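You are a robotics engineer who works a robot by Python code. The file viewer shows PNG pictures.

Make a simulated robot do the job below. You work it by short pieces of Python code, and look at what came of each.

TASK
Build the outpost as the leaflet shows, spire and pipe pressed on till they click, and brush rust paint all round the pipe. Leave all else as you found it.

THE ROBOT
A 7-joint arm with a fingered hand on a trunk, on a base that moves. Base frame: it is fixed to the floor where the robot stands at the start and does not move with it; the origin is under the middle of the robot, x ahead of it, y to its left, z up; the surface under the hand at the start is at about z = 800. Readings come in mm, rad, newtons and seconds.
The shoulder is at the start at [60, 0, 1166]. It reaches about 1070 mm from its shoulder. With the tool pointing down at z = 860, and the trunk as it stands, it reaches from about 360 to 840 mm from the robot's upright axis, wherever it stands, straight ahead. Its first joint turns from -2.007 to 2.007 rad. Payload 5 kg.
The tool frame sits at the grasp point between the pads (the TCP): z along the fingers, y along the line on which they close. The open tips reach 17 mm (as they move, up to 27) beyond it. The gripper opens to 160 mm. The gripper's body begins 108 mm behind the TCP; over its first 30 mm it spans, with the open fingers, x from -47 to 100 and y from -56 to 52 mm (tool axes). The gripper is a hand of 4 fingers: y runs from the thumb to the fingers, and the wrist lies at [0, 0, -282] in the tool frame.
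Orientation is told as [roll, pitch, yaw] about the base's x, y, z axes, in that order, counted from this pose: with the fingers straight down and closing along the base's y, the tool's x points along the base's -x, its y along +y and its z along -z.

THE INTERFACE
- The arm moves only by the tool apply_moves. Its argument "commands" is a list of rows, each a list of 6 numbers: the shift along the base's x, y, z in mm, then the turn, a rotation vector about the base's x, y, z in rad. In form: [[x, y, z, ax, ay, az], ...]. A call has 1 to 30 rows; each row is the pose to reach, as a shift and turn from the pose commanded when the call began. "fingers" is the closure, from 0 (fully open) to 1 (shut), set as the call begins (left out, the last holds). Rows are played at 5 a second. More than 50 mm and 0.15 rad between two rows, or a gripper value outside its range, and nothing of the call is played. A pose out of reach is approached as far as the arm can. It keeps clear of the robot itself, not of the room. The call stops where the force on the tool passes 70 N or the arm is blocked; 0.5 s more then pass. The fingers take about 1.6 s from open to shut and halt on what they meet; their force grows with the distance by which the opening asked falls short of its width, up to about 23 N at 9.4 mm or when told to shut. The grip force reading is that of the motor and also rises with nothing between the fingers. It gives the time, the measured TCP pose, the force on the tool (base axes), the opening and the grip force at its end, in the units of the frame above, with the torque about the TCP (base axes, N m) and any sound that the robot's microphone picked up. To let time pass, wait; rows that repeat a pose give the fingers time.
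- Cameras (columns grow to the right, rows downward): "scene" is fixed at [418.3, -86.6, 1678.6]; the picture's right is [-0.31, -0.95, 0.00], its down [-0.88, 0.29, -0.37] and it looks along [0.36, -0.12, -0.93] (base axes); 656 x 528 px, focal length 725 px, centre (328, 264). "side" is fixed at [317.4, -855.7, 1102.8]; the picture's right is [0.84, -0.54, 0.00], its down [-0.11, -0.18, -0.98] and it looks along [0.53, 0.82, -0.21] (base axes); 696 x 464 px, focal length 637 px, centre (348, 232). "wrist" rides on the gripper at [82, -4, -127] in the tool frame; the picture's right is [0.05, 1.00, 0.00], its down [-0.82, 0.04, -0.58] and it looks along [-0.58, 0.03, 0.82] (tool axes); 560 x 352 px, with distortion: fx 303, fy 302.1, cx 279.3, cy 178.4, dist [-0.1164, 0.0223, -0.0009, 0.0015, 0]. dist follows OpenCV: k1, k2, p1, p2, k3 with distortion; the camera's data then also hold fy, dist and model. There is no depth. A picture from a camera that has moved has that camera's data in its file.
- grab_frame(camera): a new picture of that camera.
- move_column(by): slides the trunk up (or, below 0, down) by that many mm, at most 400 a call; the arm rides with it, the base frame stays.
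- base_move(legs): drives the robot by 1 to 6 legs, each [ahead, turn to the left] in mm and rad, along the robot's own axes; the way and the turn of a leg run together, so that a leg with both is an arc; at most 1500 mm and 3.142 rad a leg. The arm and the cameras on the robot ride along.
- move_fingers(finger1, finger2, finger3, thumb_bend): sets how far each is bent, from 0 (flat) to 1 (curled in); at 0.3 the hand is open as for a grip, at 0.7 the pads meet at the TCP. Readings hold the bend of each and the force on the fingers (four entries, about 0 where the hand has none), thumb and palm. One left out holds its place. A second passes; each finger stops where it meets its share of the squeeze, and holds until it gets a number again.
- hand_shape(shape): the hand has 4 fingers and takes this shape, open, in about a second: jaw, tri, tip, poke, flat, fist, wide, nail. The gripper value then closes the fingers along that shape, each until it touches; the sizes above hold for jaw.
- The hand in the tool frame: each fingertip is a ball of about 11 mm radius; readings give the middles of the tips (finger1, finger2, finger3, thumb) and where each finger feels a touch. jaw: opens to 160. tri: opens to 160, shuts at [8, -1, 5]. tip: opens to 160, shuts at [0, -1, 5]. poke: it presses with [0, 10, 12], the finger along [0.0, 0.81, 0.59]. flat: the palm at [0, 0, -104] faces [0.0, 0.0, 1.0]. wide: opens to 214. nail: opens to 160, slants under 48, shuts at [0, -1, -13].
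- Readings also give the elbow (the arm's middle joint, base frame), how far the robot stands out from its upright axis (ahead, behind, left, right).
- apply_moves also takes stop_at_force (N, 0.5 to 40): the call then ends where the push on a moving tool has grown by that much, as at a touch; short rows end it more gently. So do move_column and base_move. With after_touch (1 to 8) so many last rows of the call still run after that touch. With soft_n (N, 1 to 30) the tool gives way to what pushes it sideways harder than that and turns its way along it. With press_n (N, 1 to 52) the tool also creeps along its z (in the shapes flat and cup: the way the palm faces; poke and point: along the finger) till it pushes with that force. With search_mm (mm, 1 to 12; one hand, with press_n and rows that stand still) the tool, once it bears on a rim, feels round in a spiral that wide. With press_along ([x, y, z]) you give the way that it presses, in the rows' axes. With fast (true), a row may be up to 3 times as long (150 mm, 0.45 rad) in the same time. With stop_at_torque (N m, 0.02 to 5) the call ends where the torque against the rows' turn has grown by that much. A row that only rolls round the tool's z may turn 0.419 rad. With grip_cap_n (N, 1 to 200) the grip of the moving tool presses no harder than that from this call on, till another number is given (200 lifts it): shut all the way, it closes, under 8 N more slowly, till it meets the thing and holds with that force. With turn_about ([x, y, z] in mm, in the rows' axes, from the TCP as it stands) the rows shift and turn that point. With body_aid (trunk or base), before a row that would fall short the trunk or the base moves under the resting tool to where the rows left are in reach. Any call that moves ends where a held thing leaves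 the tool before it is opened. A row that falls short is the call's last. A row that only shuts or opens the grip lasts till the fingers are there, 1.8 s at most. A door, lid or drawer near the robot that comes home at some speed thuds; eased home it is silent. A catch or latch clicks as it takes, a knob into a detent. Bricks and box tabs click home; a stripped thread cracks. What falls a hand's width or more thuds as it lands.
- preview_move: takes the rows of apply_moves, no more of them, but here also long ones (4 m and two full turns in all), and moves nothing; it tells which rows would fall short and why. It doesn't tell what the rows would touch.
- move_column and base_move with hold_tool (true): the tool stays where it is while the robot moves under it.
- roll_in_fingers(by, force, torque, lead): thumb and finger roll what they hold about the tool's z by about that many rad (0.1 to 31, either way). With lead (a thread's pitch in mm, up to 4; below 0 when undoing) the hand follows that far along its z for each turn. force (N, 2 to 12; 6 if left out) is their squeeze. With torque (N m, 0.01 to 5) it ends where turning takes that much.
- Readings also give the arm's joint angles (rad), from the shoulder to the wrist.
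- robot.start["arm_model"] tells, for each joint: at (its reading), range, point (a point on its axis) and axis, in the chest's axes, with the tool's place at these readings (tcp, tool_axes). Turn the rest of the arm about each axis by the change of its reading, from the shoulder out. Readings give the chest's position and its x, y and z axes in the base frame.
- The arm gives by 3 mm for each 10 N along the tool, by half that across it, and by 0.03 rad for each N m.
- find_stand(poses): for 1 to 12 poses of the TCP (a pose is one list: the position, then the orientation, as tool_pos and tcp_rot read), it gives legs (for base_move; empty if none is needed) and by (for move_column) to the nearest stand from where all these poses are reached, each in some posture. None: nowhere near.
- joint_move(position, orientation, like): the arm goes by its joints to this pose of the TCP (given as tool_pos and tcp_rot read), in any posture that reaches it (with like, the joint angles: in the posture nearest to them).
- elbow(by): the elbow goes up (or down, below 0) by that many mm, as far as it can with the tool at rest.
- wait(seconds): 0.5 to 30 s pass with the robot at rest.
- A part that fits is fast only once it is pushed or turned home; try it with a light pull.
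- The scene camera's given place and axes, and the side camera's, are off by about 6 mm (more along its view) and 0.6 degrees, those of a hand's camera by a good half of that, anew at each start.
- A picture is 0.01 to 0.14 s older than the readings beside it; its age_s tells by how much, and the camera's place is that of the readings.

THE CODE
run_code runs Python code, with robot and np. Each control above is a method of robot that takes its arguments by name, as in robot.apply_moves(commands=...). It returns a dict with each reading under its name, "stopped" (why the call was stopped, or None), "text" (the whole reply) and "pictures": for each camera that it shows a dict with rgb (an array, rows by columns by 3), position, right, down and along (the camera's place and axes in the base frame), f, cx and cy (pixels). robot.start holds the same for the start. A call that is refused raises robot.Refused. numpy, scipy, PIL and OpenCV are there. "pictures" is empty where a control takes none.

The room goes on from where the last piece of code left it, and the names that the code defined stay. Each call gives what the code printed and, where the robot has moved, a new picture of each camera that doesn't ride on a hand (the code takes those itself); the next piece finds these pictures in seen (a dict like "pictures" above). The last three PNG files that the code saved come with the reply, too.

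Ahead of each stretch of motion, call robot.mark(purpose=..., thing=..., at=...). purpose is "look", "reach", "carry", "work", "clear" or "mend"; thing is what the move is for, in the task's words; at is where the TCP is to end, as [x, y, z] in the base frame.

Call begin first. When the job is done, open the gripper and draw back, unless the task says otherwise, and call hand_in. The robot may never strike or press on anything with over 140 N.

Request:
begin()

```text
The code runs in /workdir/runs/start0.
clock: 0.0
tool_pos: [529.5, -129.7, 1004.2]
tcp_rot: [-0.001, 0.0, -0.001]
force: [0.2, -0.5, -0.2]
torque: [0.02, 0.0, 0.0]
width: 160.0
grip_force: 0.0
shape: jaw
bend: [0.3, 0.3, 0.3, 0.3]
finger forces: [0.0, 0.1, 0.0, 0.0, 0.0, 0.1]
fingertips: [[30.1, 90.3, 7.2], [-0.5, 89.6, 7.2], [-30.4, 89.6, 7.5], [0.1, -91.9, 3.7]]
joint angles: [0.244, 0.34, -0.028, 1.955, -0.25, 0.988, -2.112]
elbow: [221.2, -41.8, 1520.4]
trunk travel left (down, up): [-775.0, 215.0]
robot x, y, heading: [1.3, -0.3, -0.002]
stands out: [593.0, 302.0, 345.0, 345.0]
chest position: [-0.2, -0.1, 1165.8]
chest axes: [[1.0, 0.0, 0.0], [0.0, 1.0, 0.0], [0.0, 0.0, 1.0]]
at 0 s; pictures: scene, side
```

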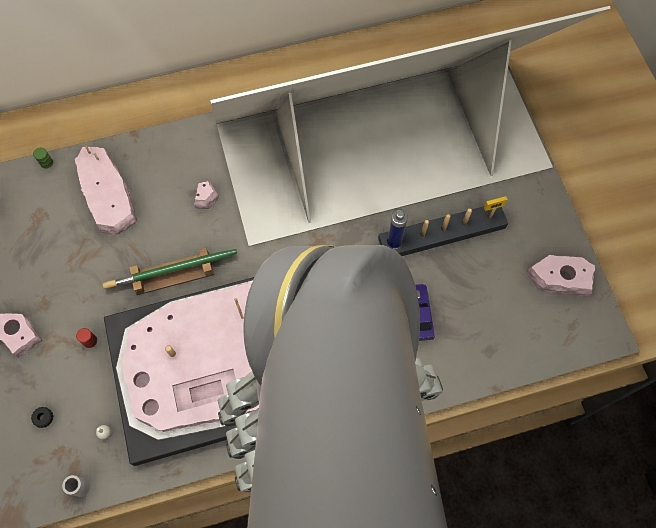

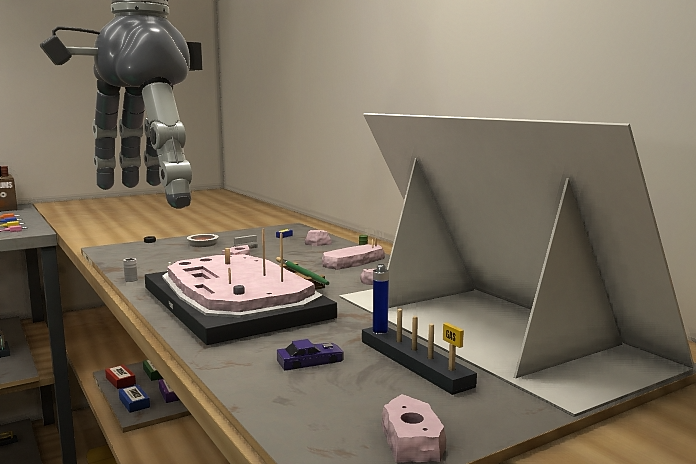

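```python
import cv2, json
from PIL import Image
print(robot.start.keys())
for k,v in robot.start.items():
    if k not in('pictures','text'): print(k, v)
for c in ['scene','side','wrist']:
    r=robot.grab_frame(camera=c)
    p=r['pictures'][c]
    print(c,{k:v for k,v in p.items() if k!='rgb'})
    im=Image.fromarray(p['rgb']); im=im.resize((im.width*2,im.height*2),Image.LANCZOS); im.save(f'{c}0.png')
```

```text
dict_keys(['stopped', 'text', 'clock', 'tool_pos', 'tcp_rot', 'force', 'torque', 'width', 'grip_force', 'shape', 'bend', 'finger forces', 'fingertips', 'joint angles', 'elbow', 'trunk travel left (down, up)', 'robot x, y, heading', 'stands out', 'chest position', 'chest axes', 'pictures', 'arm_model'])
stopped None
clock 0.0
tool_pos [529.5, -129.7, 1004.2]
tcp_rot [-0.001, 0.0, -0.001]
force [0.2, -0.5, -0.2]
torque [0.02, 0.0, 0.0]
width 160.0
grip_force 0.0
shape jaw
bend [0.3, 0.3, 0.3, 0.3]
finger forces [0.0, 0.1, 0.0, 0.0, 0.0, 0.1]
fingertips [[30.1, 90.3, 7.2], [-0.5, 89.6, 7.2], [-30.4, 89.6, 7.5], [0.1, -91.9, 3.7]]
joint angles [0.244, 0.34, -0.028, 1.955, -0.25, 0.988, -2.112]
elbow [221.2, -41.8, 1520.4]
trunk travel left (down, up) [-775.0, 215.0]
robot x, y, heading [1.3, -0.3, -0.002]
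stands out [593.0, 302.0, 345.0, 345.0]
chest position [-0.2, -0.1, 1165.8]
chest axes [[1.0, 0.0, 0.0], [0.0, 1.0, 0.0], [0.0, 0.0, 1.0]]
arm_model {'at': [0.24435, 0.34069, -0.02793, 1.95564, -0.25028, 0.98716, -2.11272], 'range': [[-1.95477, 1.95477], [-0.31416, 2.70526], [-2.56563, 2.56563], [0.03491, 2.56563], [-2.86234, 2.86234], [-2.86234, 2.86234], [-3.00197, 3.00197]], 'point': [[59.9, 0.0, -99.9], [59.9, 0.0, 0.1], [97.6, -9.4, 109.5], [221.2, -41.4, 351.5], [337.1, -74.0, 297.7], [529.4, -129.1, 120.3], [529.4, -129.1, 50.3]], 'axis': [[0.0, 0.0, -1.0], [0.2419, 0.9703, 0.0], [0.3241, -0.0808, 0.9425], [0.2673, 0.9636, -0.0093], [0.7194, -0.206, -0.6633], [0.4466, 0.7419, -0.5001], [0.0001, 0.0001, -1.0]], 'slides': [False, False, False, False, False, False, False], 'tcp': [529.4, -129.1, -161.4], 'tool_axes': [[-1.0, -0.0001, -0.0001], [-0.0001, 1.0, 0.0001], [0.0001, 0.0001, -1.0]]}
scene {'position': array([ 418.3,  -86.6, 1678.6]), 'right': array([-0.3074, -0.9516,  0.    ]), 'down': array([-0.8825,  0.2851, -0.374 ]), 'along': array([ 0.3559, -0.115 , -0.9274]), 'f': 725.3, 'cx': 328.0, 'cy': 264.0, 'age_s': 0.102}
side {'position': array([ 317.4, -855.7, 1102.8]), 'right': array([ 0.8387, -0.5446,  0.    ]), 'down': array([-0.1149, -0.1769, -0.9775]), 'along': array([ 0.5324,  0.8198, -0.211 ]), 'f': 637.4, 'cx': 348.0, 'cy': 232.0, 'age_s': 0.057}
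wrist {'position': array([ 447.9, -133. , 1131.1]), 'right': array([-5.040e-02,  9.988e-01,  1.000e-04]), 'down': array([0.8158, 0.0411, 0.577 ]), 'along': array([ 0.5762,  0.0292, -0.8168]), 'f': 303.0, 'cx': 279.3, 'cy': 178.4, 'fy': 302.1, 'dist': array([-0.1164,  0.0223, -0.0009,  0.0015,  0.    ]), 'model': 'radial', 'age_s': 0.029}
at 0 s; pictures: scene0.png, side0.png, wrist0.png
```

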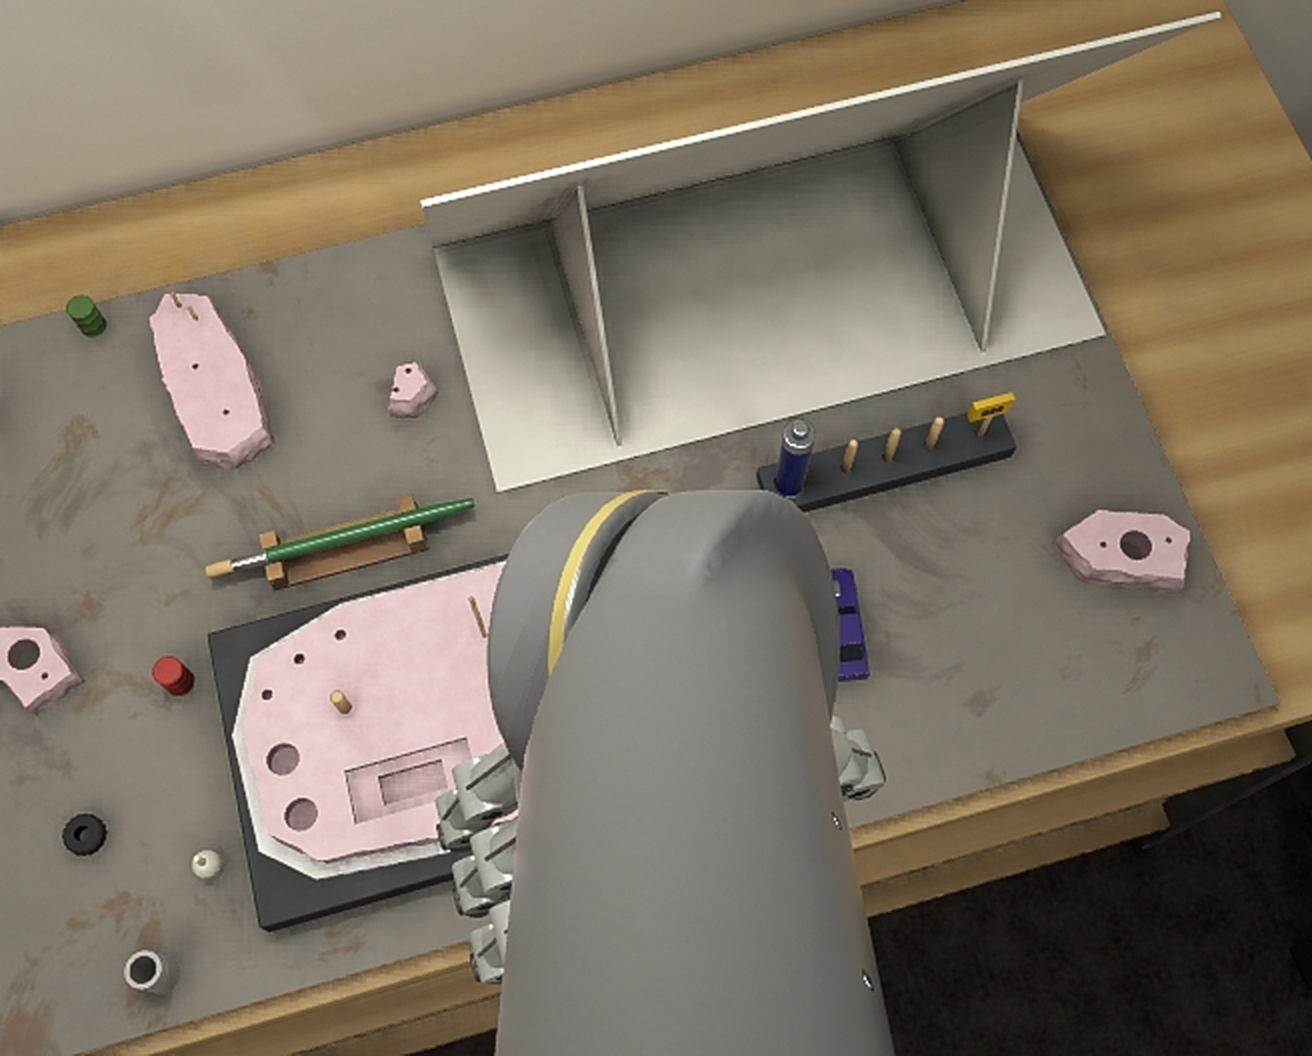

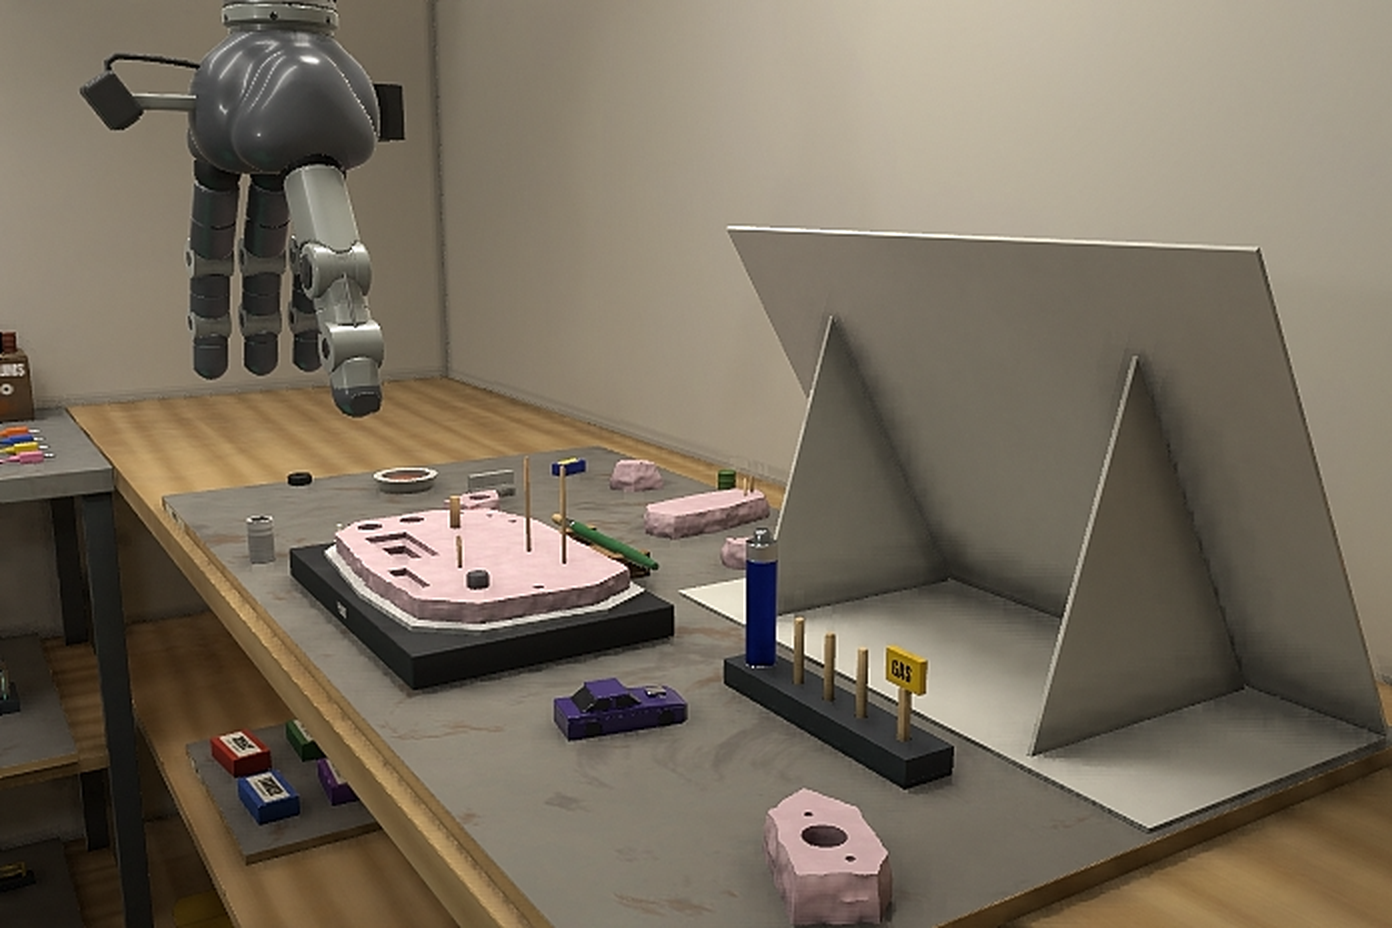

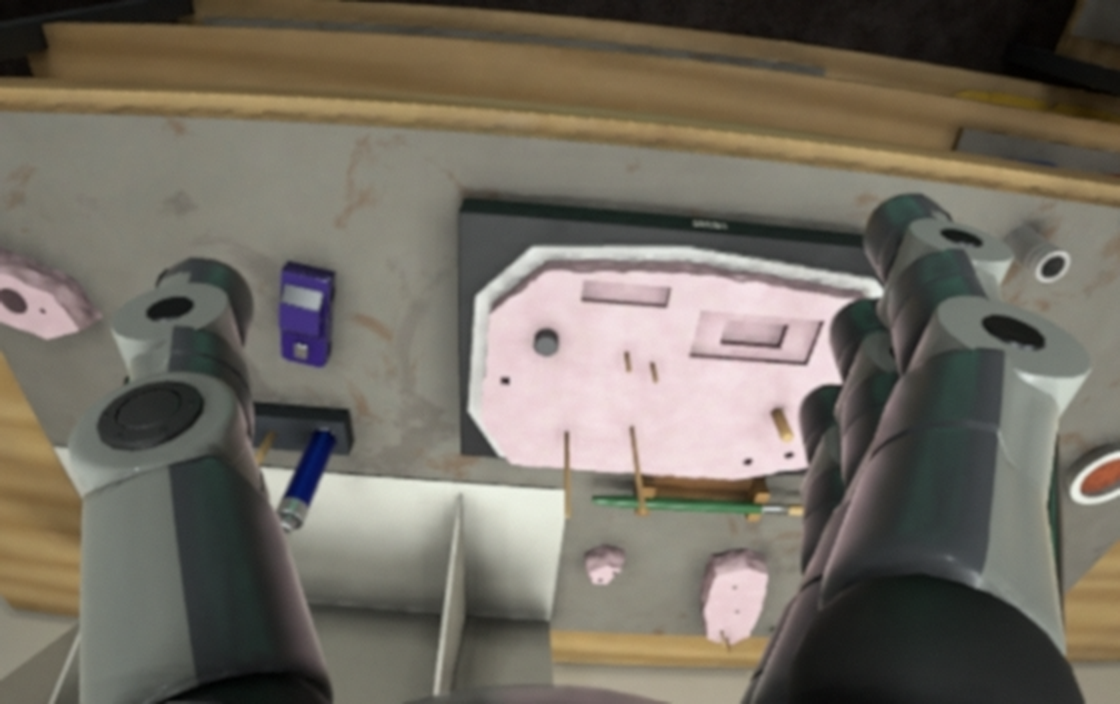

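```python
from scipy.spatial.transform import Rotation as Rot
np.set_printoptions(precision=1,suppress=True,linewidth=160)
def ray(p,u,v):
    if 'dist' in p:
        K=np.array([[p['f'],0,p['cx']],[0,p['fy'],p['cy']],[0,0,1]])
        xy=cv2.undistortPointsIter(np.array([[[u,v]]],float),K,np.array(p['dist']),None,None,(cv2.TERM_CRITERIA_COUNT|cv2.TERM_CRITERIA_EPS,50,1e-9))[0,0]
    else: xy=np.array([(u-p['cx'])/p['f'],(v-p['cy'])/p['f']])
    d=p['along']+xy[0]*p['right']+xy[1]*p['down']
    return np.array(p['position'],float),d/np.linalg.norm(d)
def onz(p,u,v,z):
    o,d=ray(p,u,v); return o+d*(z-o[2])/d[2]
def proj(p,X):
    X=np.atleast_2d(np.array(X,float))-p['position']
    c=np.stack([X@p['right'],X@p['down'],X@p['along']],1)
    if 'dist' in p:
        K=np.array([[p['f'],0,p['cx']],[0,p['fy'],p['cy']],[0,0,1]])
        return cv2.projectPoints(c,np.zeros(3),np.zeros(3),K,np.array(p['dist']))[0][:,0]
    return np.stack([c[:,0]/c[:,2]*p['f']+p['cx'],c[:,1]/c[:,2]*p['f']+p['cy']],1)
def tri(*obs):
    A=np.zeros((3,3));b=np.zeros(3);R=[]
    for p,u,v in obs:
        o,d=ray(p,u,v);M=np.eye(3)-np.outer(d,d);A+=M;b+=M@o;R.append((o,M))
    X=np.linalg.solve(A,b)
    return X,np.array([np.linalg.norm(M@(X-o)) for o,M in R])
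def grab(c,n=1):
    ps=[robot.grab_frame(camera=c)['pictures'][c] for i in range(n)]
    p=dict(ps[0]); p['rgb']=np.mean([q['rgb'].astype(float) for q in ps],0).round().astype(np.uint8); return p
def crop(p,x0,y0,x1,y1,s,name,grid=10):
    im=p['rgb'][y0:y1,x0:x1]
    im=cv2.resize(im,None,fx=s,fy=s,interpolation=cv2.INTER_CUBIC).copy()
    if grid:
        for x in range((x0+grid-1)//grid*grid,x1,grid):
            X=int((x-x0+0.5)*s); cv2.line(im,(X,0),(X,6),(255,255,0),1)
            if x%(2*grid)==0: cv2.putText(im,str(x),(X-12,18),0,0.4,(255,255,0),1)
        for y in range((y0+grid-1)//grid*grid,y1,grid):
            Y=int((y-y0+0.5)*s); cv2.line(im,(0,Y),(6,Y),(255,255,0),1)
            if y%(2*grid)==0: cv2.putText(im,str(y),(8,Y+4),0,0.4,(255,255,0),1)
    Image.fromarray(im).save(name); return im
S0=grab('scene',6);D0=grab('side',6);W0=grab('wrist',6)
print(tri((S0,211,102),(D0,364,114)))
print(tri((S0,610,7.5),(D0,629,124.5)))
print(tri((S0,249.5,245),(D0,340,295.5)))
print(tri((S0,552.5,167),(D0,575,414)))
print(onz(D0,694,368,802))
print('spire top',tri((S0,399,215),(D0,381,266)))
print('wall',onz(S0,0,113,800),onz(S0,480,2,800),onz(D0,222,189,800))
crop(S0,0,120,330,528,3,'a.png',20)
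crop(D0,80,200,400,350,4,'b.png',10)
crop(D0,260,240,520,464,4,'c.png',10)
```

```text
(array([ 840.2, -101.6, 1078.8]), array([5.9, 5.9]))
(array([ 826.9, -522.4, 1080.5]), array([4.4, 4.4]))
(array([ 799.2, -102.5,  817.2]), array([6.1, 6.1]))
(array([ 785.7, -522.1,  819.1]), array([4., 4.]))
[1007.9 -507.   802. ]
spire top (array([ 742.7, -278.2,  909.8]), array([4.2, 4.2]))
wall [1120.2  178.1  800. ] [1095.  -549.5  800. ] [1098.9 1105.2  800. ]
at 0 s; pictures: a.png, b.png, c.png
```

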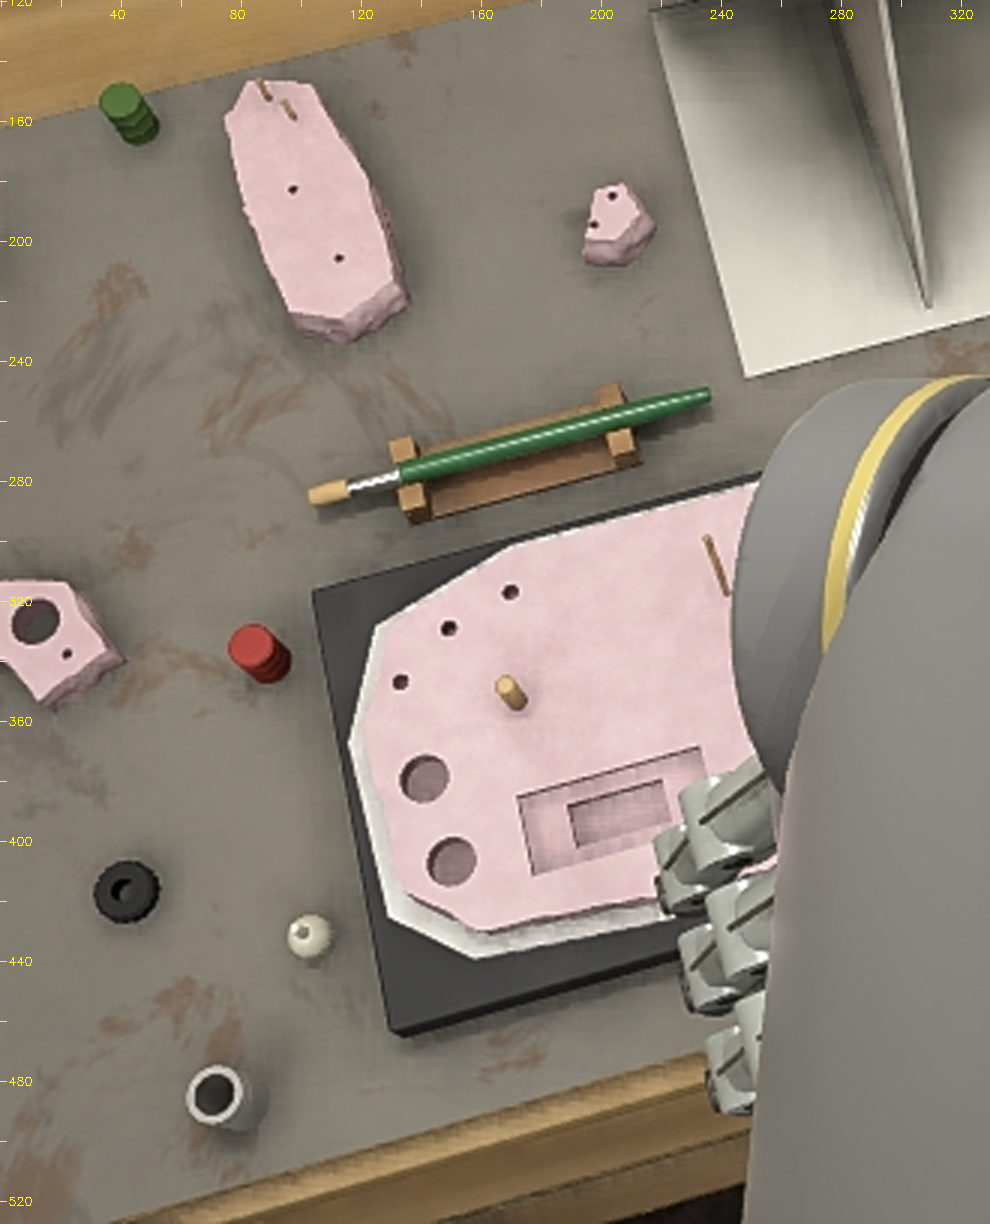

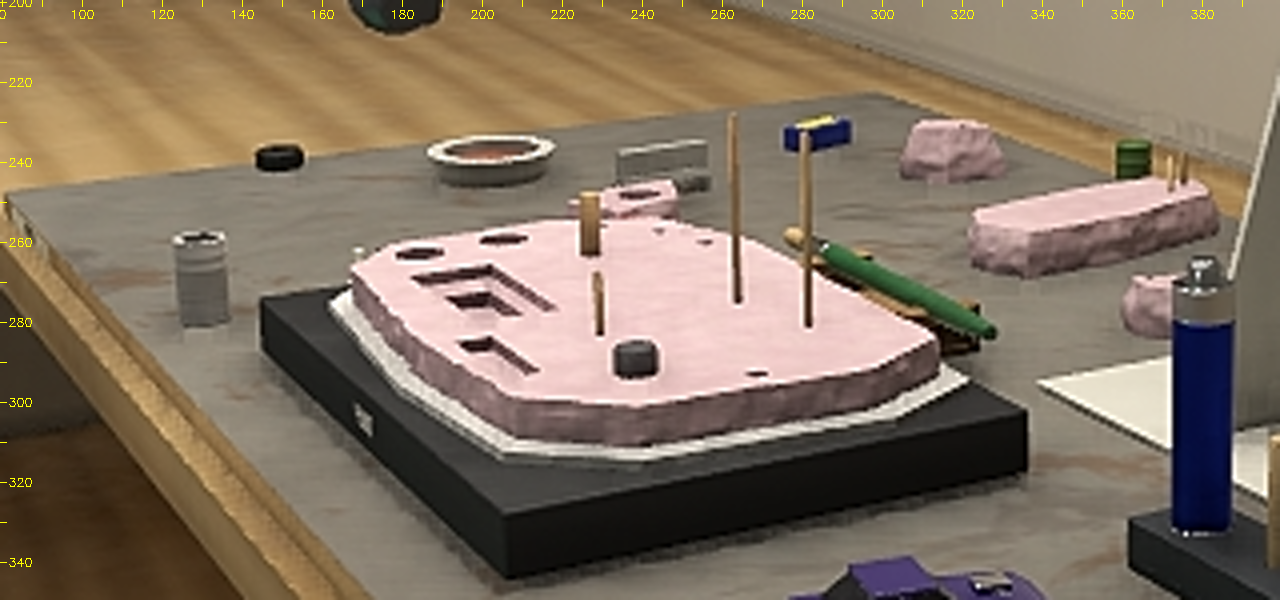

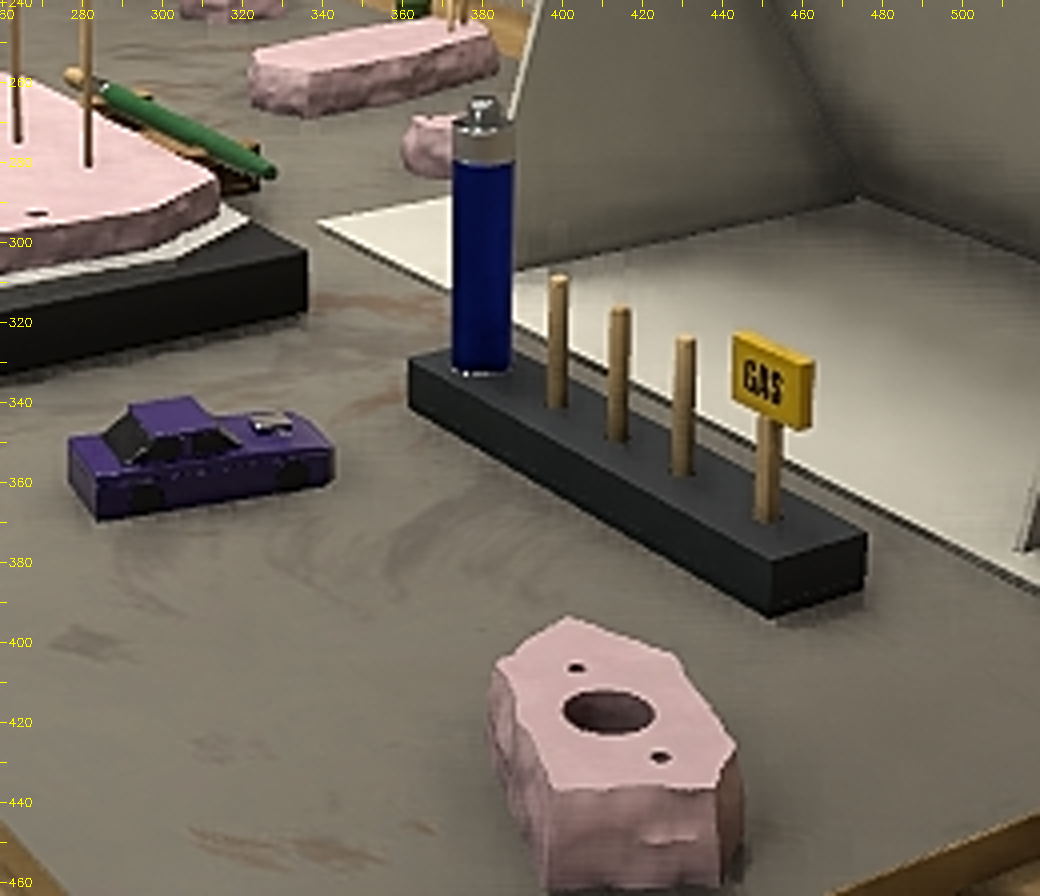

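```python
for nm,uv in dict(matFR=(638,352),matfront=(430,402),matfront2=(42,526),edge=(640,364),edge2=(432,412),edge3=(230,478),shelf=(580,412),shelf2=(436,455)).items():
    print(nm,onz(S0,*uv,800))
print('W edge',onz(W0,0,42,800),onz(W0,280,53,800),onz(W0,559,90,800))
print('W mat',onz(W0,0,57,800),onz(W0,280,66,800),onz(W0,559,103,800))
print('D edge',onz(D0,230,464,800),onz(D0,82,262,800),onz(D0,276,464,800),onz(D0,82,249,800))
R0=np.diag([-1.,1,-1])
def Rof(rpy): return Rot.from_euler('xyz',rpy).as_matrix()@R0
def rpyof(R): return Rot.from_matrix(R@R0.T).as_euler('xyz')
print(Rof([0,0,0.3]))
for tilt in [0,10,20,30,40]:
  for yaw in [np.pi]:
    R=Rot.from_euler('y',-np.radians(tilt)).as_matrix()@Rof([0,0,yaw])
    cam=np.array([1020,-310,1160.])
    tcp=cam-R@np.array([82,-4,-127])
    print(tilt,tcp,tcp-282*R[:,2],np.round(rpyof(R),3).tolist())
    r=robot.find_stand(poses=[list(tcp)+list(rpyof(R))]); print(r['text'])
crop(S0,380,300,656,528,4,'a.png',20)
```

```text
matFR [ 524.4 -526.6  800. ]
matfront [ 545.7 -257.8  800. ]
matfront2 [549.2 213.8 800. ]
edge [ 509.8 -521.9  800. ]
edge2 [ 533.6 -255.8  800. ]
edge3 [534.3  -3.9 800. ]
shelf [ 478.7 -425.8  800. ]
shelf2 [ 484.9 -242.1  800. ]
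W edge [ 511.  -442.6  800. ] [ 520.  -128.7  800. ] [533.6 209.9 800. ]
W mat [ 527.5 -450.1  800. ] [ 533.6 -127.9  800. ] [549.6 219.6 800. ]
D edge [ 496.5 -398.3  800. ] [525.9 368.1 800. ] [ 528.9 -419.3  800. ] [546.4 475.7 800. ]
[[-1.  -0.3  0. ]
 [-0.3  1.   0. ]
 [ 0.   0.  -1. ]]
0 [ 938. -314. 1033.] [ 938. -314. 1315.] [0.0, 0.0, 3.142]
legs: [[0.0, -0.983], [270.4, 0.0], [0.0, 0.983]]
by: 100.0
10 [ 961.3 -314.  1020.7] [ 912.3 -314.  1298.4] [0.0, 0.175, 3.142]
legs: [[0.0, -0.983], [270.4, 0.0], [0.0, 0.983]]
by: 100.0
20 [ 986.4 -314.  1012.6] [ 889.9 -314.  1277.6] [0.0, 0.349, 3.142]
legs: [[0.0, -0.983], [270.4, 0.0], [0.0, 0.983]]
by: 100.0
30 [1012.5 -314.  1009. ] [ 871.5 -314.  1253.2] [0.0, 0.524, 3.142]
legs: [[0.0, -0.983], [270.4, 0.0], [0.0, 0.983]]
by: 0.0
40 [1038.8 -314.  1010. ] [ 857.6 -314.  1226. ] [0.0, 0.698, 3.142]
legs: [[0.0, -0.983], [270.4, 0.0], [0.0, 0.983]]
by: 0.0
at 0 s; pictures: scene, side, a.png
```

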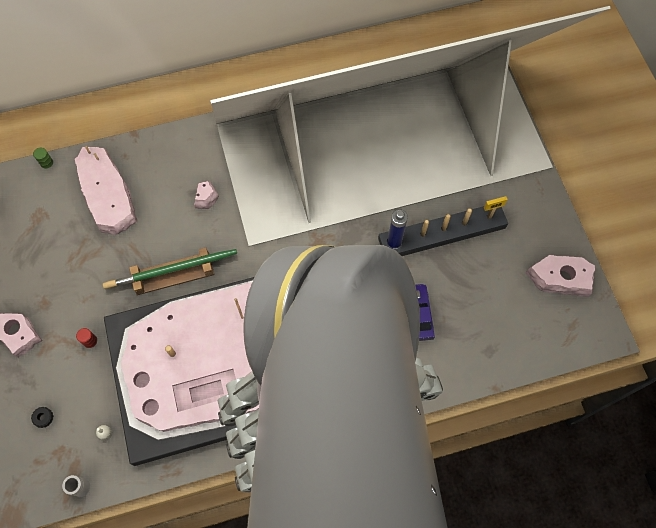

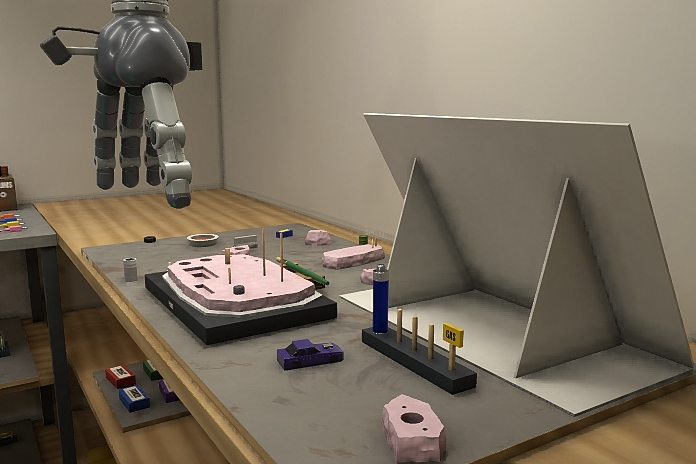

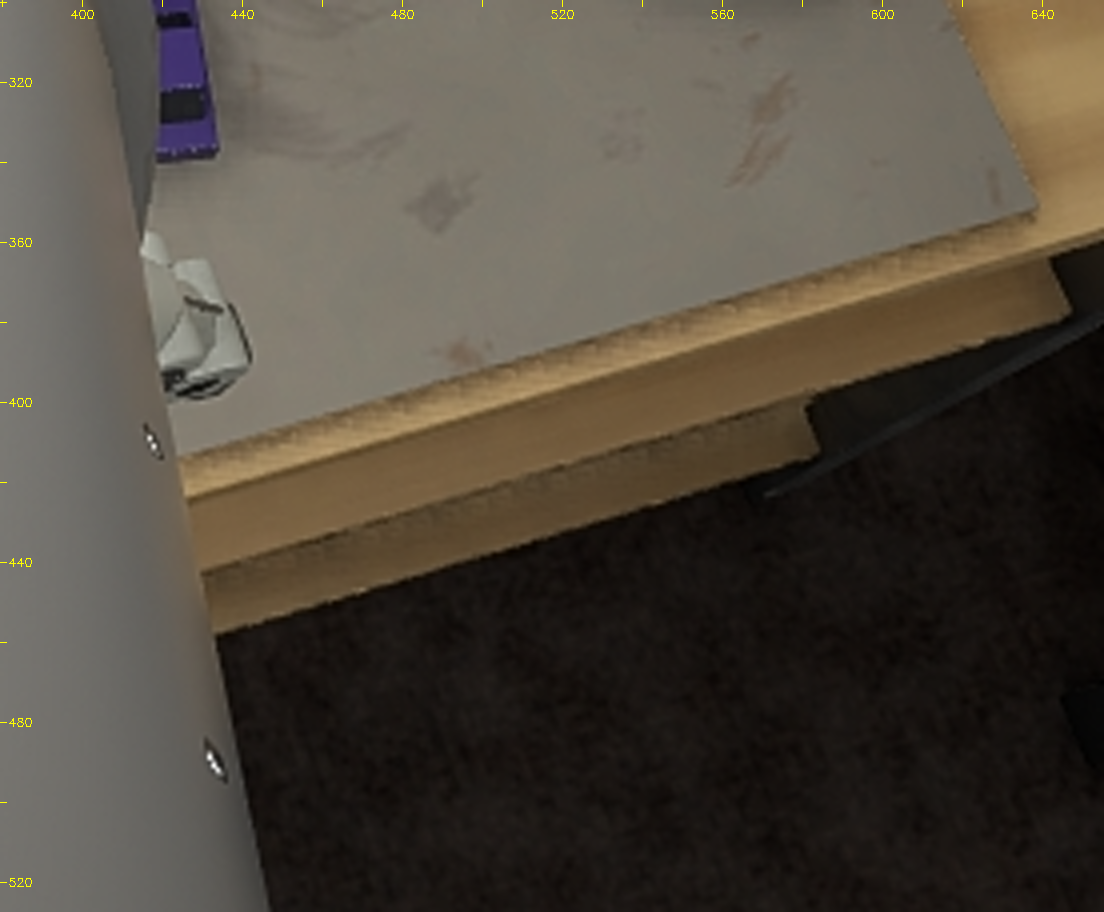

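```python
from scipy.optimize import least_squares
AM=robot.start['arm_model']
Q0=np.array(AM['at']);PT=np.array(AM['point']);AX=np.array(AM['axis']);AX/=np.linalg.norm(AX,axis=1)[:,None];RG=np.array(AM['range'])
def fk(q,full=False):
    R=np.eye(3);t=np.zeros(3);pts=[]
    for i in range(7):
        pts.append(R@PT[i]+t)
        Ri=Rot.from_rotvec(AX[i]*(q[i]-Q0[i])).as_matrix()
        t=t+R@(PT[i]-Ri@PT[i]);R=R@Ri
    p=R@np.array(AM['tcp'])+t;Rt=R@np.array(AM['tool_axes']).T
    return (p,Rt,pts) if full else (p,Rt)
def ik(p,R,q0,chest):
    def f(q):
        a,B=fk(q);return np.r_[a+chest-p,300*Rot.from_matrix(B@R.T).as_rotvec(),2*(q-q0)]
    s=least_squares(f,np.clip(q0,RG[:,0]+.01,RG[:,1]-.01),bounds=(RG[:,0],RG[:,1]))
    return s.x,np.linalg.norm(s.fun[:6])
print('max shoulder-wrist',max(np.linalg.norm(fk([0,0,0,a,0,0,0],True)[2][5]-PT[1]) for a in np.linspace(.035,1,30)))
for bx,by in [(140,0),(150,-100)]:
 for tilt in [10,20,30]:
  for cam in [np.array([1020,-300,1180.]),np.array([1020,-240,1120.]),np.array([1020,-380,1120.])]:
    R=Rot.from_euler('y',-np.radians(tilt)).as_matrix()@Rof([0,0,np.pi])
    tcp=cam-R@np.array([82,-4,-127])
    q,e=ik(tcp,R,np.array([.4,1.2,0,.8,-.25,1.,1.]),np.array([bx,by,1266]))
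    print(bx,by,tilt,cam,tcp,np.round(q,2).tolist(),round(e,1))
```

```text
max shoulder-wrist 783.9966418911674
140 0 10 [1020. -300. 1180.] [ 961.3 -304.  1040.7] [0.4, 1.26, -0.01, 0.48, -0.34, 1.47, 0.72] 0.1
140 0 10 [1020. -240. 1120.] [ 961.3 -244.   980.7] [0.34, 1.2, 0.03, 0.77, -0.29, 1.19, 0.89] 0.0
140 0 10 [1020. -380. 1120.] [ 961.3 -384.   980.7] [0.49, 1.48, -0.03, 0.2, -0.32, 1.5, 0.62] 18.7
140 0 20 [1020. -300. 1180.] [ 986.4 -304.  1032.6] [0.45, 1.15, 0.09, 0.75, -0.22, 1.08, 0.82] 0.0
140 0 20 [1020. -240. 1120.] [ 986.4 -244.   972.6] [0.39, 1.14, 0.1, 0.93, -0.19, 0.86, 0.96] 0.0
140 0 20 [1020. -380. 1120.] [ 986.4 -384.   972.6] [0.51, 1.5, 0.05, 0.21, -0.24, 1.32, 0.65] 4.7
140 0 30 [1020. -300. 1180.] [1012.5 -304.  1029. ] [0.51, 1.12, 0.2, 0.9, -0.13, 0.77, 0.86] 0.0
140 0 30 [1020. -240. 1120.] [1012.5 -244.   969. ] [0.45, 1.13, 0.2, 1.04, -0.11, 0.57, 0.99] 0.0
140 0 30 [1020. -380. 1120.] [1012.5 -384.   969. ] [0.57, 1.39, 0.19, 0.5, -0.13, 0.95, 0.68] 0.0
150 -100 10 [1020. -300. 1180.] [ 961.3 -304.  1040.7] [0.3, 1.03, 0.03, 0.93, -0.3, 1.19, 0.95] 0.0
150 -100 10 [1020. -240. 1120.] [ 961.3 -244.   980.7] [0.22, 1.06, 0.03, 1.03, -0.26, 1.02, 1.09] 0.0
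150 -100 10 [1020. -380. 1120.] [ 961.3 -384.   980.7] [0.39, 1.22, 0.03, 0.72, -0.29, 1.22, 0.83] 0.0
150 -100 20 [1020. -300. 1180.] [ 986.4 -304.  1032.6] [0.34, 0.99, 0.09, 1.07, -0.19, 0.87, 1.02] 0.0
150 -100 20 [1020. -240. 1120.] [ 986.4 -244.   972.6] [0.25, 1.03, 0.08, 1.16, -0.17, 0.71, 1.15] 0.0
150 -100 20 [1020. -380. 1120.] [ 986.4 -384.   972.6] [0.45, 1.16, 0.12, 0.89, -0.19, 0.9, 0.89] 0.0
150 -100 30 [1020. -300. 1180.] [1012.5 -304.  1029. ] [0.4, 0.97, 0.18, 1.18, -0.11, 0.58, 1.06] 0.0
150 -100 30 [1020. -240. 1120.] [1012.5 -244.   969. ] [0.3, 1.02, 0.14, 1.25, -0.08, 0.42, 1.19] 0.0
150 -100 30 [1020. -380. 1120.] [1012.5 -384.   969. ] [0.52, 1.15, 0.23, 1.0, -0.12, 0.61, 0.91] 0.0
at 0 s; pictures: none, as the robot has not moved
```

```python
def show(r,keys=('stopped','clock','tool_pos','tcp_rot','force','width','grip_force')):
    print({k:r.get(k) for k in keys})
    for l in r['text'].split('\n'):
        if any(w in l.lower() for w in('sound','click','thud','short','heard')): print('  >>',l)
robot.mark(purpose='look',thing='leaflet',at=[670,-130,1104])
r=robot.base_move(legs=[[140,0]]);print(r['text'])
W1=grab('wrist',4)
r=robot.move_column(by=100);print(r['text'])
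W2=grab('wrist',4)
crop(W1,0,0,560,352,2,'a.png',20);crop(W2,0,0,560,352,2,'b.png',20);
```

```text
clock: 1.4
tool_pos: [669.7, -130.3, 1005.6]
tcp_rot: [-0.001, 0.0, -0.001]
force: [-0.1, 0.3, -0.4]
torque: [0.01, -0.05, 0.01]
width: 160.0
grip_force: 0.1
shape: jaw
bend: [0.3, 0.3, 0.3, 0.3]
finger forces: [0.0, 0.1, 0.0, 0.0, 0.0, 0.0]
fingertips: [[30.1, 90.3, 7.2], [-0.5, 89.6, 7.2], [-30.4, 89.6, 7.5], [0.1, -91.9, 3.7]]
joint angles: [0.244, 0.34, -0.028, 1.955, -0.251, 0.988, -2.114]
elbow: [361.8, -39.7, 1517.3]
trunk travel left (down, up): [-775.0, 215.0]
robot x, y, heading: [142.6, 0.2, -0.003]
stands out: [592.0, 302.0, 345.0, 345.0]
chest position: [140.1, -1.3, 1165.4]
chest axes: [[1.0, 0.0, 0.001], [0.0, 1.0, 0.0], [-0.001, 0.0, 1.0]]
clock: 3.2
tool_pos: [671.4, -128.4, 1103.0]
tcp_rot: [-0.001, 0.0, -0.001]
force: [-1.5, 0.4, -1.1]
torque: [-0.05, -0.05, 0.03]
width: 160.0
grip_force: 0.0
shape: jaw
bend: [0.3, 0.3, 0.3, 0.3]
finger forces: [0.1, 0.0, 0.1, 0.1, 0.1, 0.0]
fingertips: [[29.8, 89.9, 5.1], [0.2, 89.7, 6.4], [-29.4, 89.8, 6.3], [0.1, -91.9, 3.7]]
joint angles: [0.246, 0.339, -0.026, 1.953, -0.253, 0.993, -2.112]
elbow: [362.5, -42.1, 1617.5]
trunk travel left (down, up): [-875.0, 115.0]
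robot x, y, heading: [142.5, 0.2, -0.003]
stands out: [594.0, 302.0, 345.0, 345.0]
chest position: [141.8, 0.4, 1264.6]
chest axes: [[1.0, 0.0, 0.0], [0.0, 1.0, -0.0001], [0.0, 0.0001, 1.0]]
at 3 s; pictures: scene, side, a.png, b.png
```

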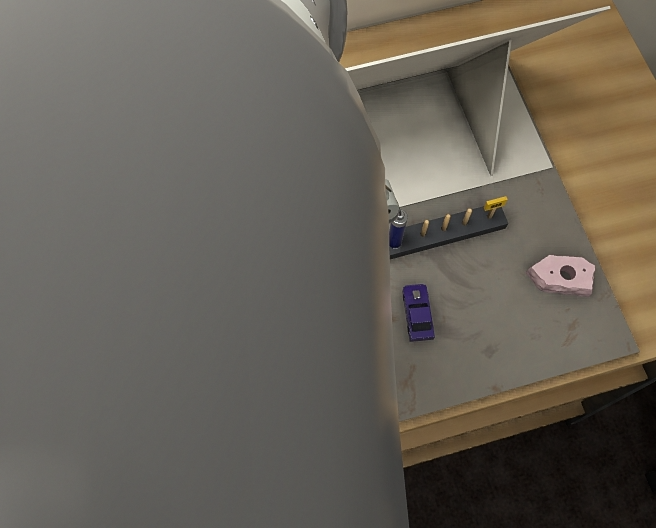

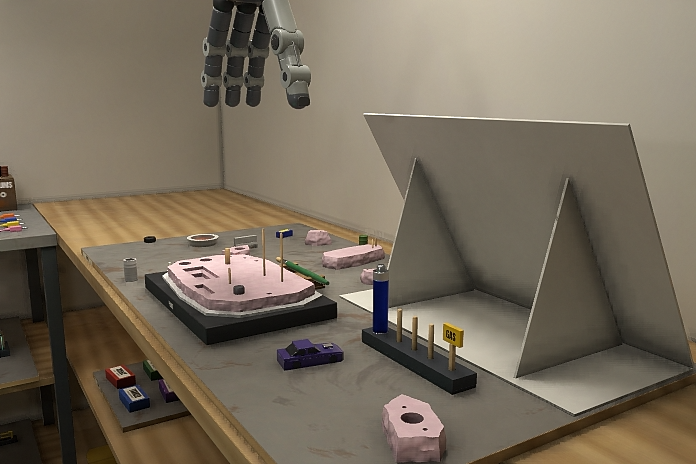

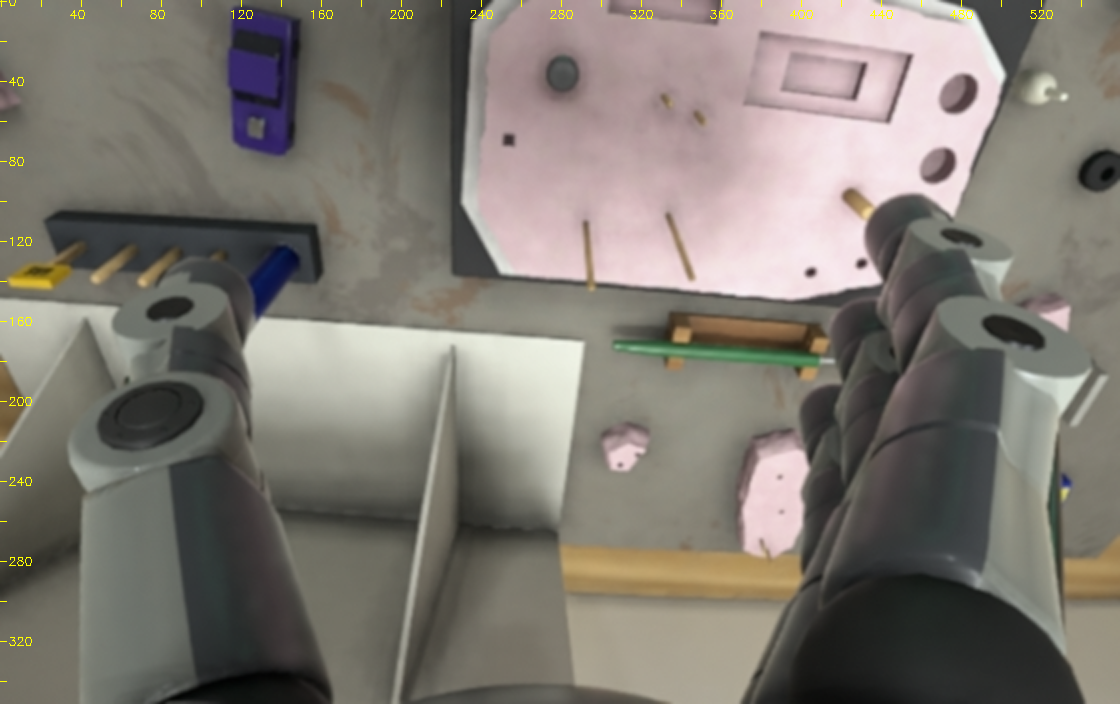

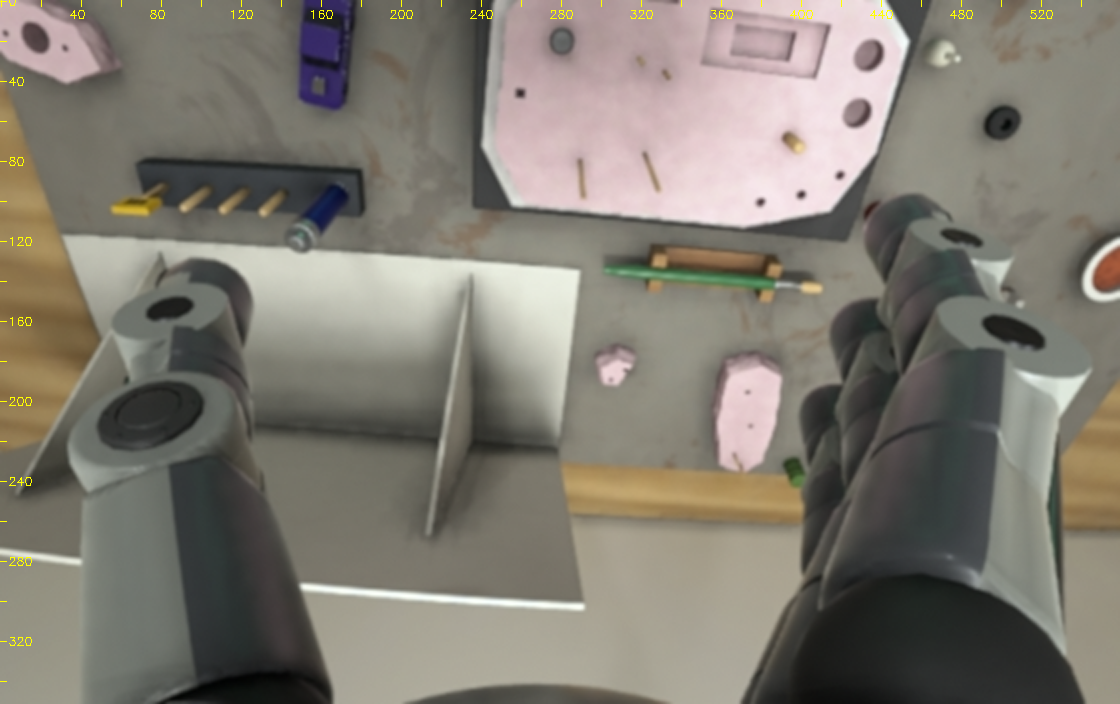

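```python
from scipy.spatial.transform import Slerp
CP=np.array([671.,-129.2,1104.2]);CR=Rof([-0.001,0,-0.001])
LOG=[]
def Rz(a): return Rot.from_euler('z',a,degrees=True).as_matrix()
def Ry(a): return Rot.from_euler('y',a,degrees=True).as_matrix()
def Rx(a): return Rot.from_euler('x',a,degrees=True).as_matrix()
def path(wps,step=45,astep=0.14,start=None):
    """wps: list of (pos,R); returns absolute poses"""
    p0,r0=(CP,CR) if start is None else start
    out=[]
    for p,R in wps:
        p=np.array(p,float); R=r0 if R is None else R
        rv=Rot.from_matrix(R@r0.T).as_rotvec()
        n=max(1,int(np.ceil(max(np.linalg.norm(p-p0)/step,np.linalg.norm(rv)/astep)-1e-6)))
        for i in range(1,n+1): out.append((p0+(p-p0)*i/n,Rot.from_rotvec(rv*i/n).as_matrix()@r0))
        p0,r0=p,R
    return out
def rows_of(ps): return [[float(x) for x in np.r_[p-CP,Rot.from_matrix(R@CR.T).as_rotvec()]] for p,R in ps]
def play(ps,quiet=False,**kw):
    global CP,CR,last
    for i in range(0,len(ps),30):
        part=ps[i:i+30]
        r=robot.apply_moves(commands=rows_of(part),**kw); last=r
        if r['stopped'] or 'press_n' in kw or 'soft_n' in kw:
            CP=np.array(r['tool_pos'],float);CR=Rof(r['tcp_rot'])
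        else: CP,CR=part[-1][0].copy(),part[-1][1].copy()
        LOG.append((CP.copy(),CR.copy(),r['tool_pos'],r['tcp_rot'],r['stopped']))
        if not quiet:
            show(r); print('   meas-cmd',np.array(r['tool_pos'])-CP,np.round(Rot.from_matrix(Rof(r['tcp_rot'])@CR.T).as_rotvec(),3).tolist(),'q',r['joint angles'])
        if r['stopped']: break
    return r
def go(wps,step=45,astep=0.14,**kw): return play(path(wps,step,astep),**kw)
def prev(wps):
    ps=path(wps,140,0.5); print(robot.preview_move(commands=rows_of(ps))['text'])
RL=Ry(-20)@Rz(-180)@R0
wps=[([745,-180,1150],Rz(-55)@R0),([850,-250,1150],Ry(-10)@Rz(-115)@R0),([950,-300,1130],Ry(-18)@Rz(-165)@R0),([986,-304,1050],RL)]
prev(wps)
```

```text
every row is in reach
fingertips at the last pose, as now bent (base frame): [[1016.0, -394.0, 1055.0], [988.0, -394.0, 1045.0], [960.0, -394.0, 1035.0], [987.0, -212.0, 1047.0]]
at 3 s; pictures: scene, side
```

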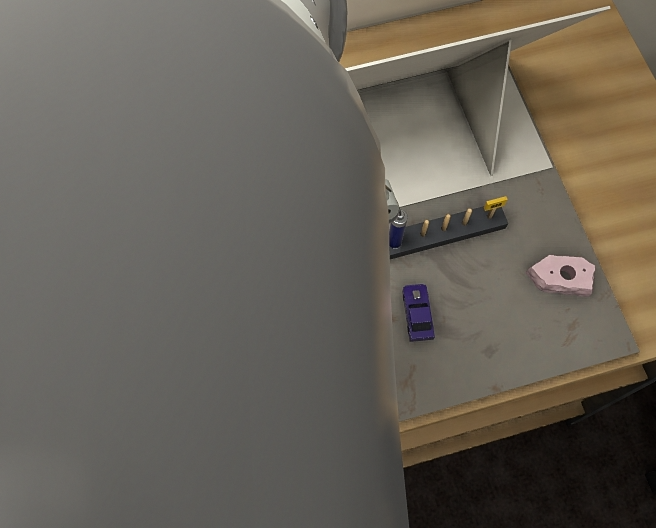

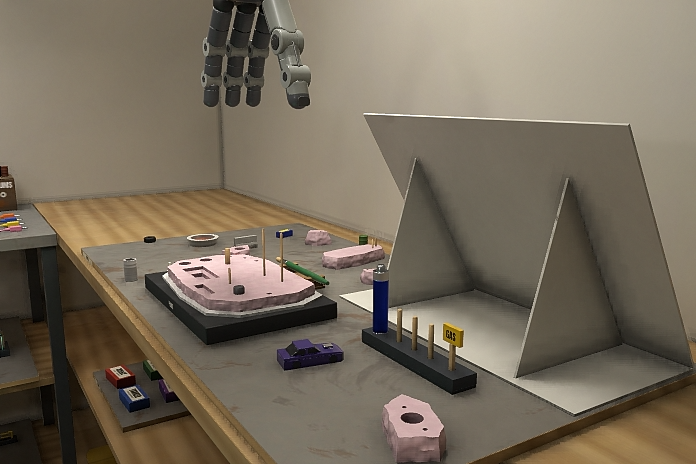

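```python
robot.mark(purpose='look',thing='leaflet',at=[986,-304,1050])
r=go(wps)
W3=grab('wrist',8)
crop(W3,0,0,560,352,2.5,'a.png',20);
```

```text
{'stopped': None, 'clock': 8.5, 'tool_pos': [985.1, -302.5, 1050.1], 'tcp_rot': [-0.002, 0.35, 3.14], 'force': [-0.1, 0.1, 0.1], 'width': 160.0, 'grip_force': 0.0}
   meas-cmd [-0.9  1.5  0.1] [0.002, -0.001, -0.001] q [0.216, 1.173, -0.552, 0.761, 0.419, 1.208, 0.55]
at 8 s; pictures: scene, side, a.png
```

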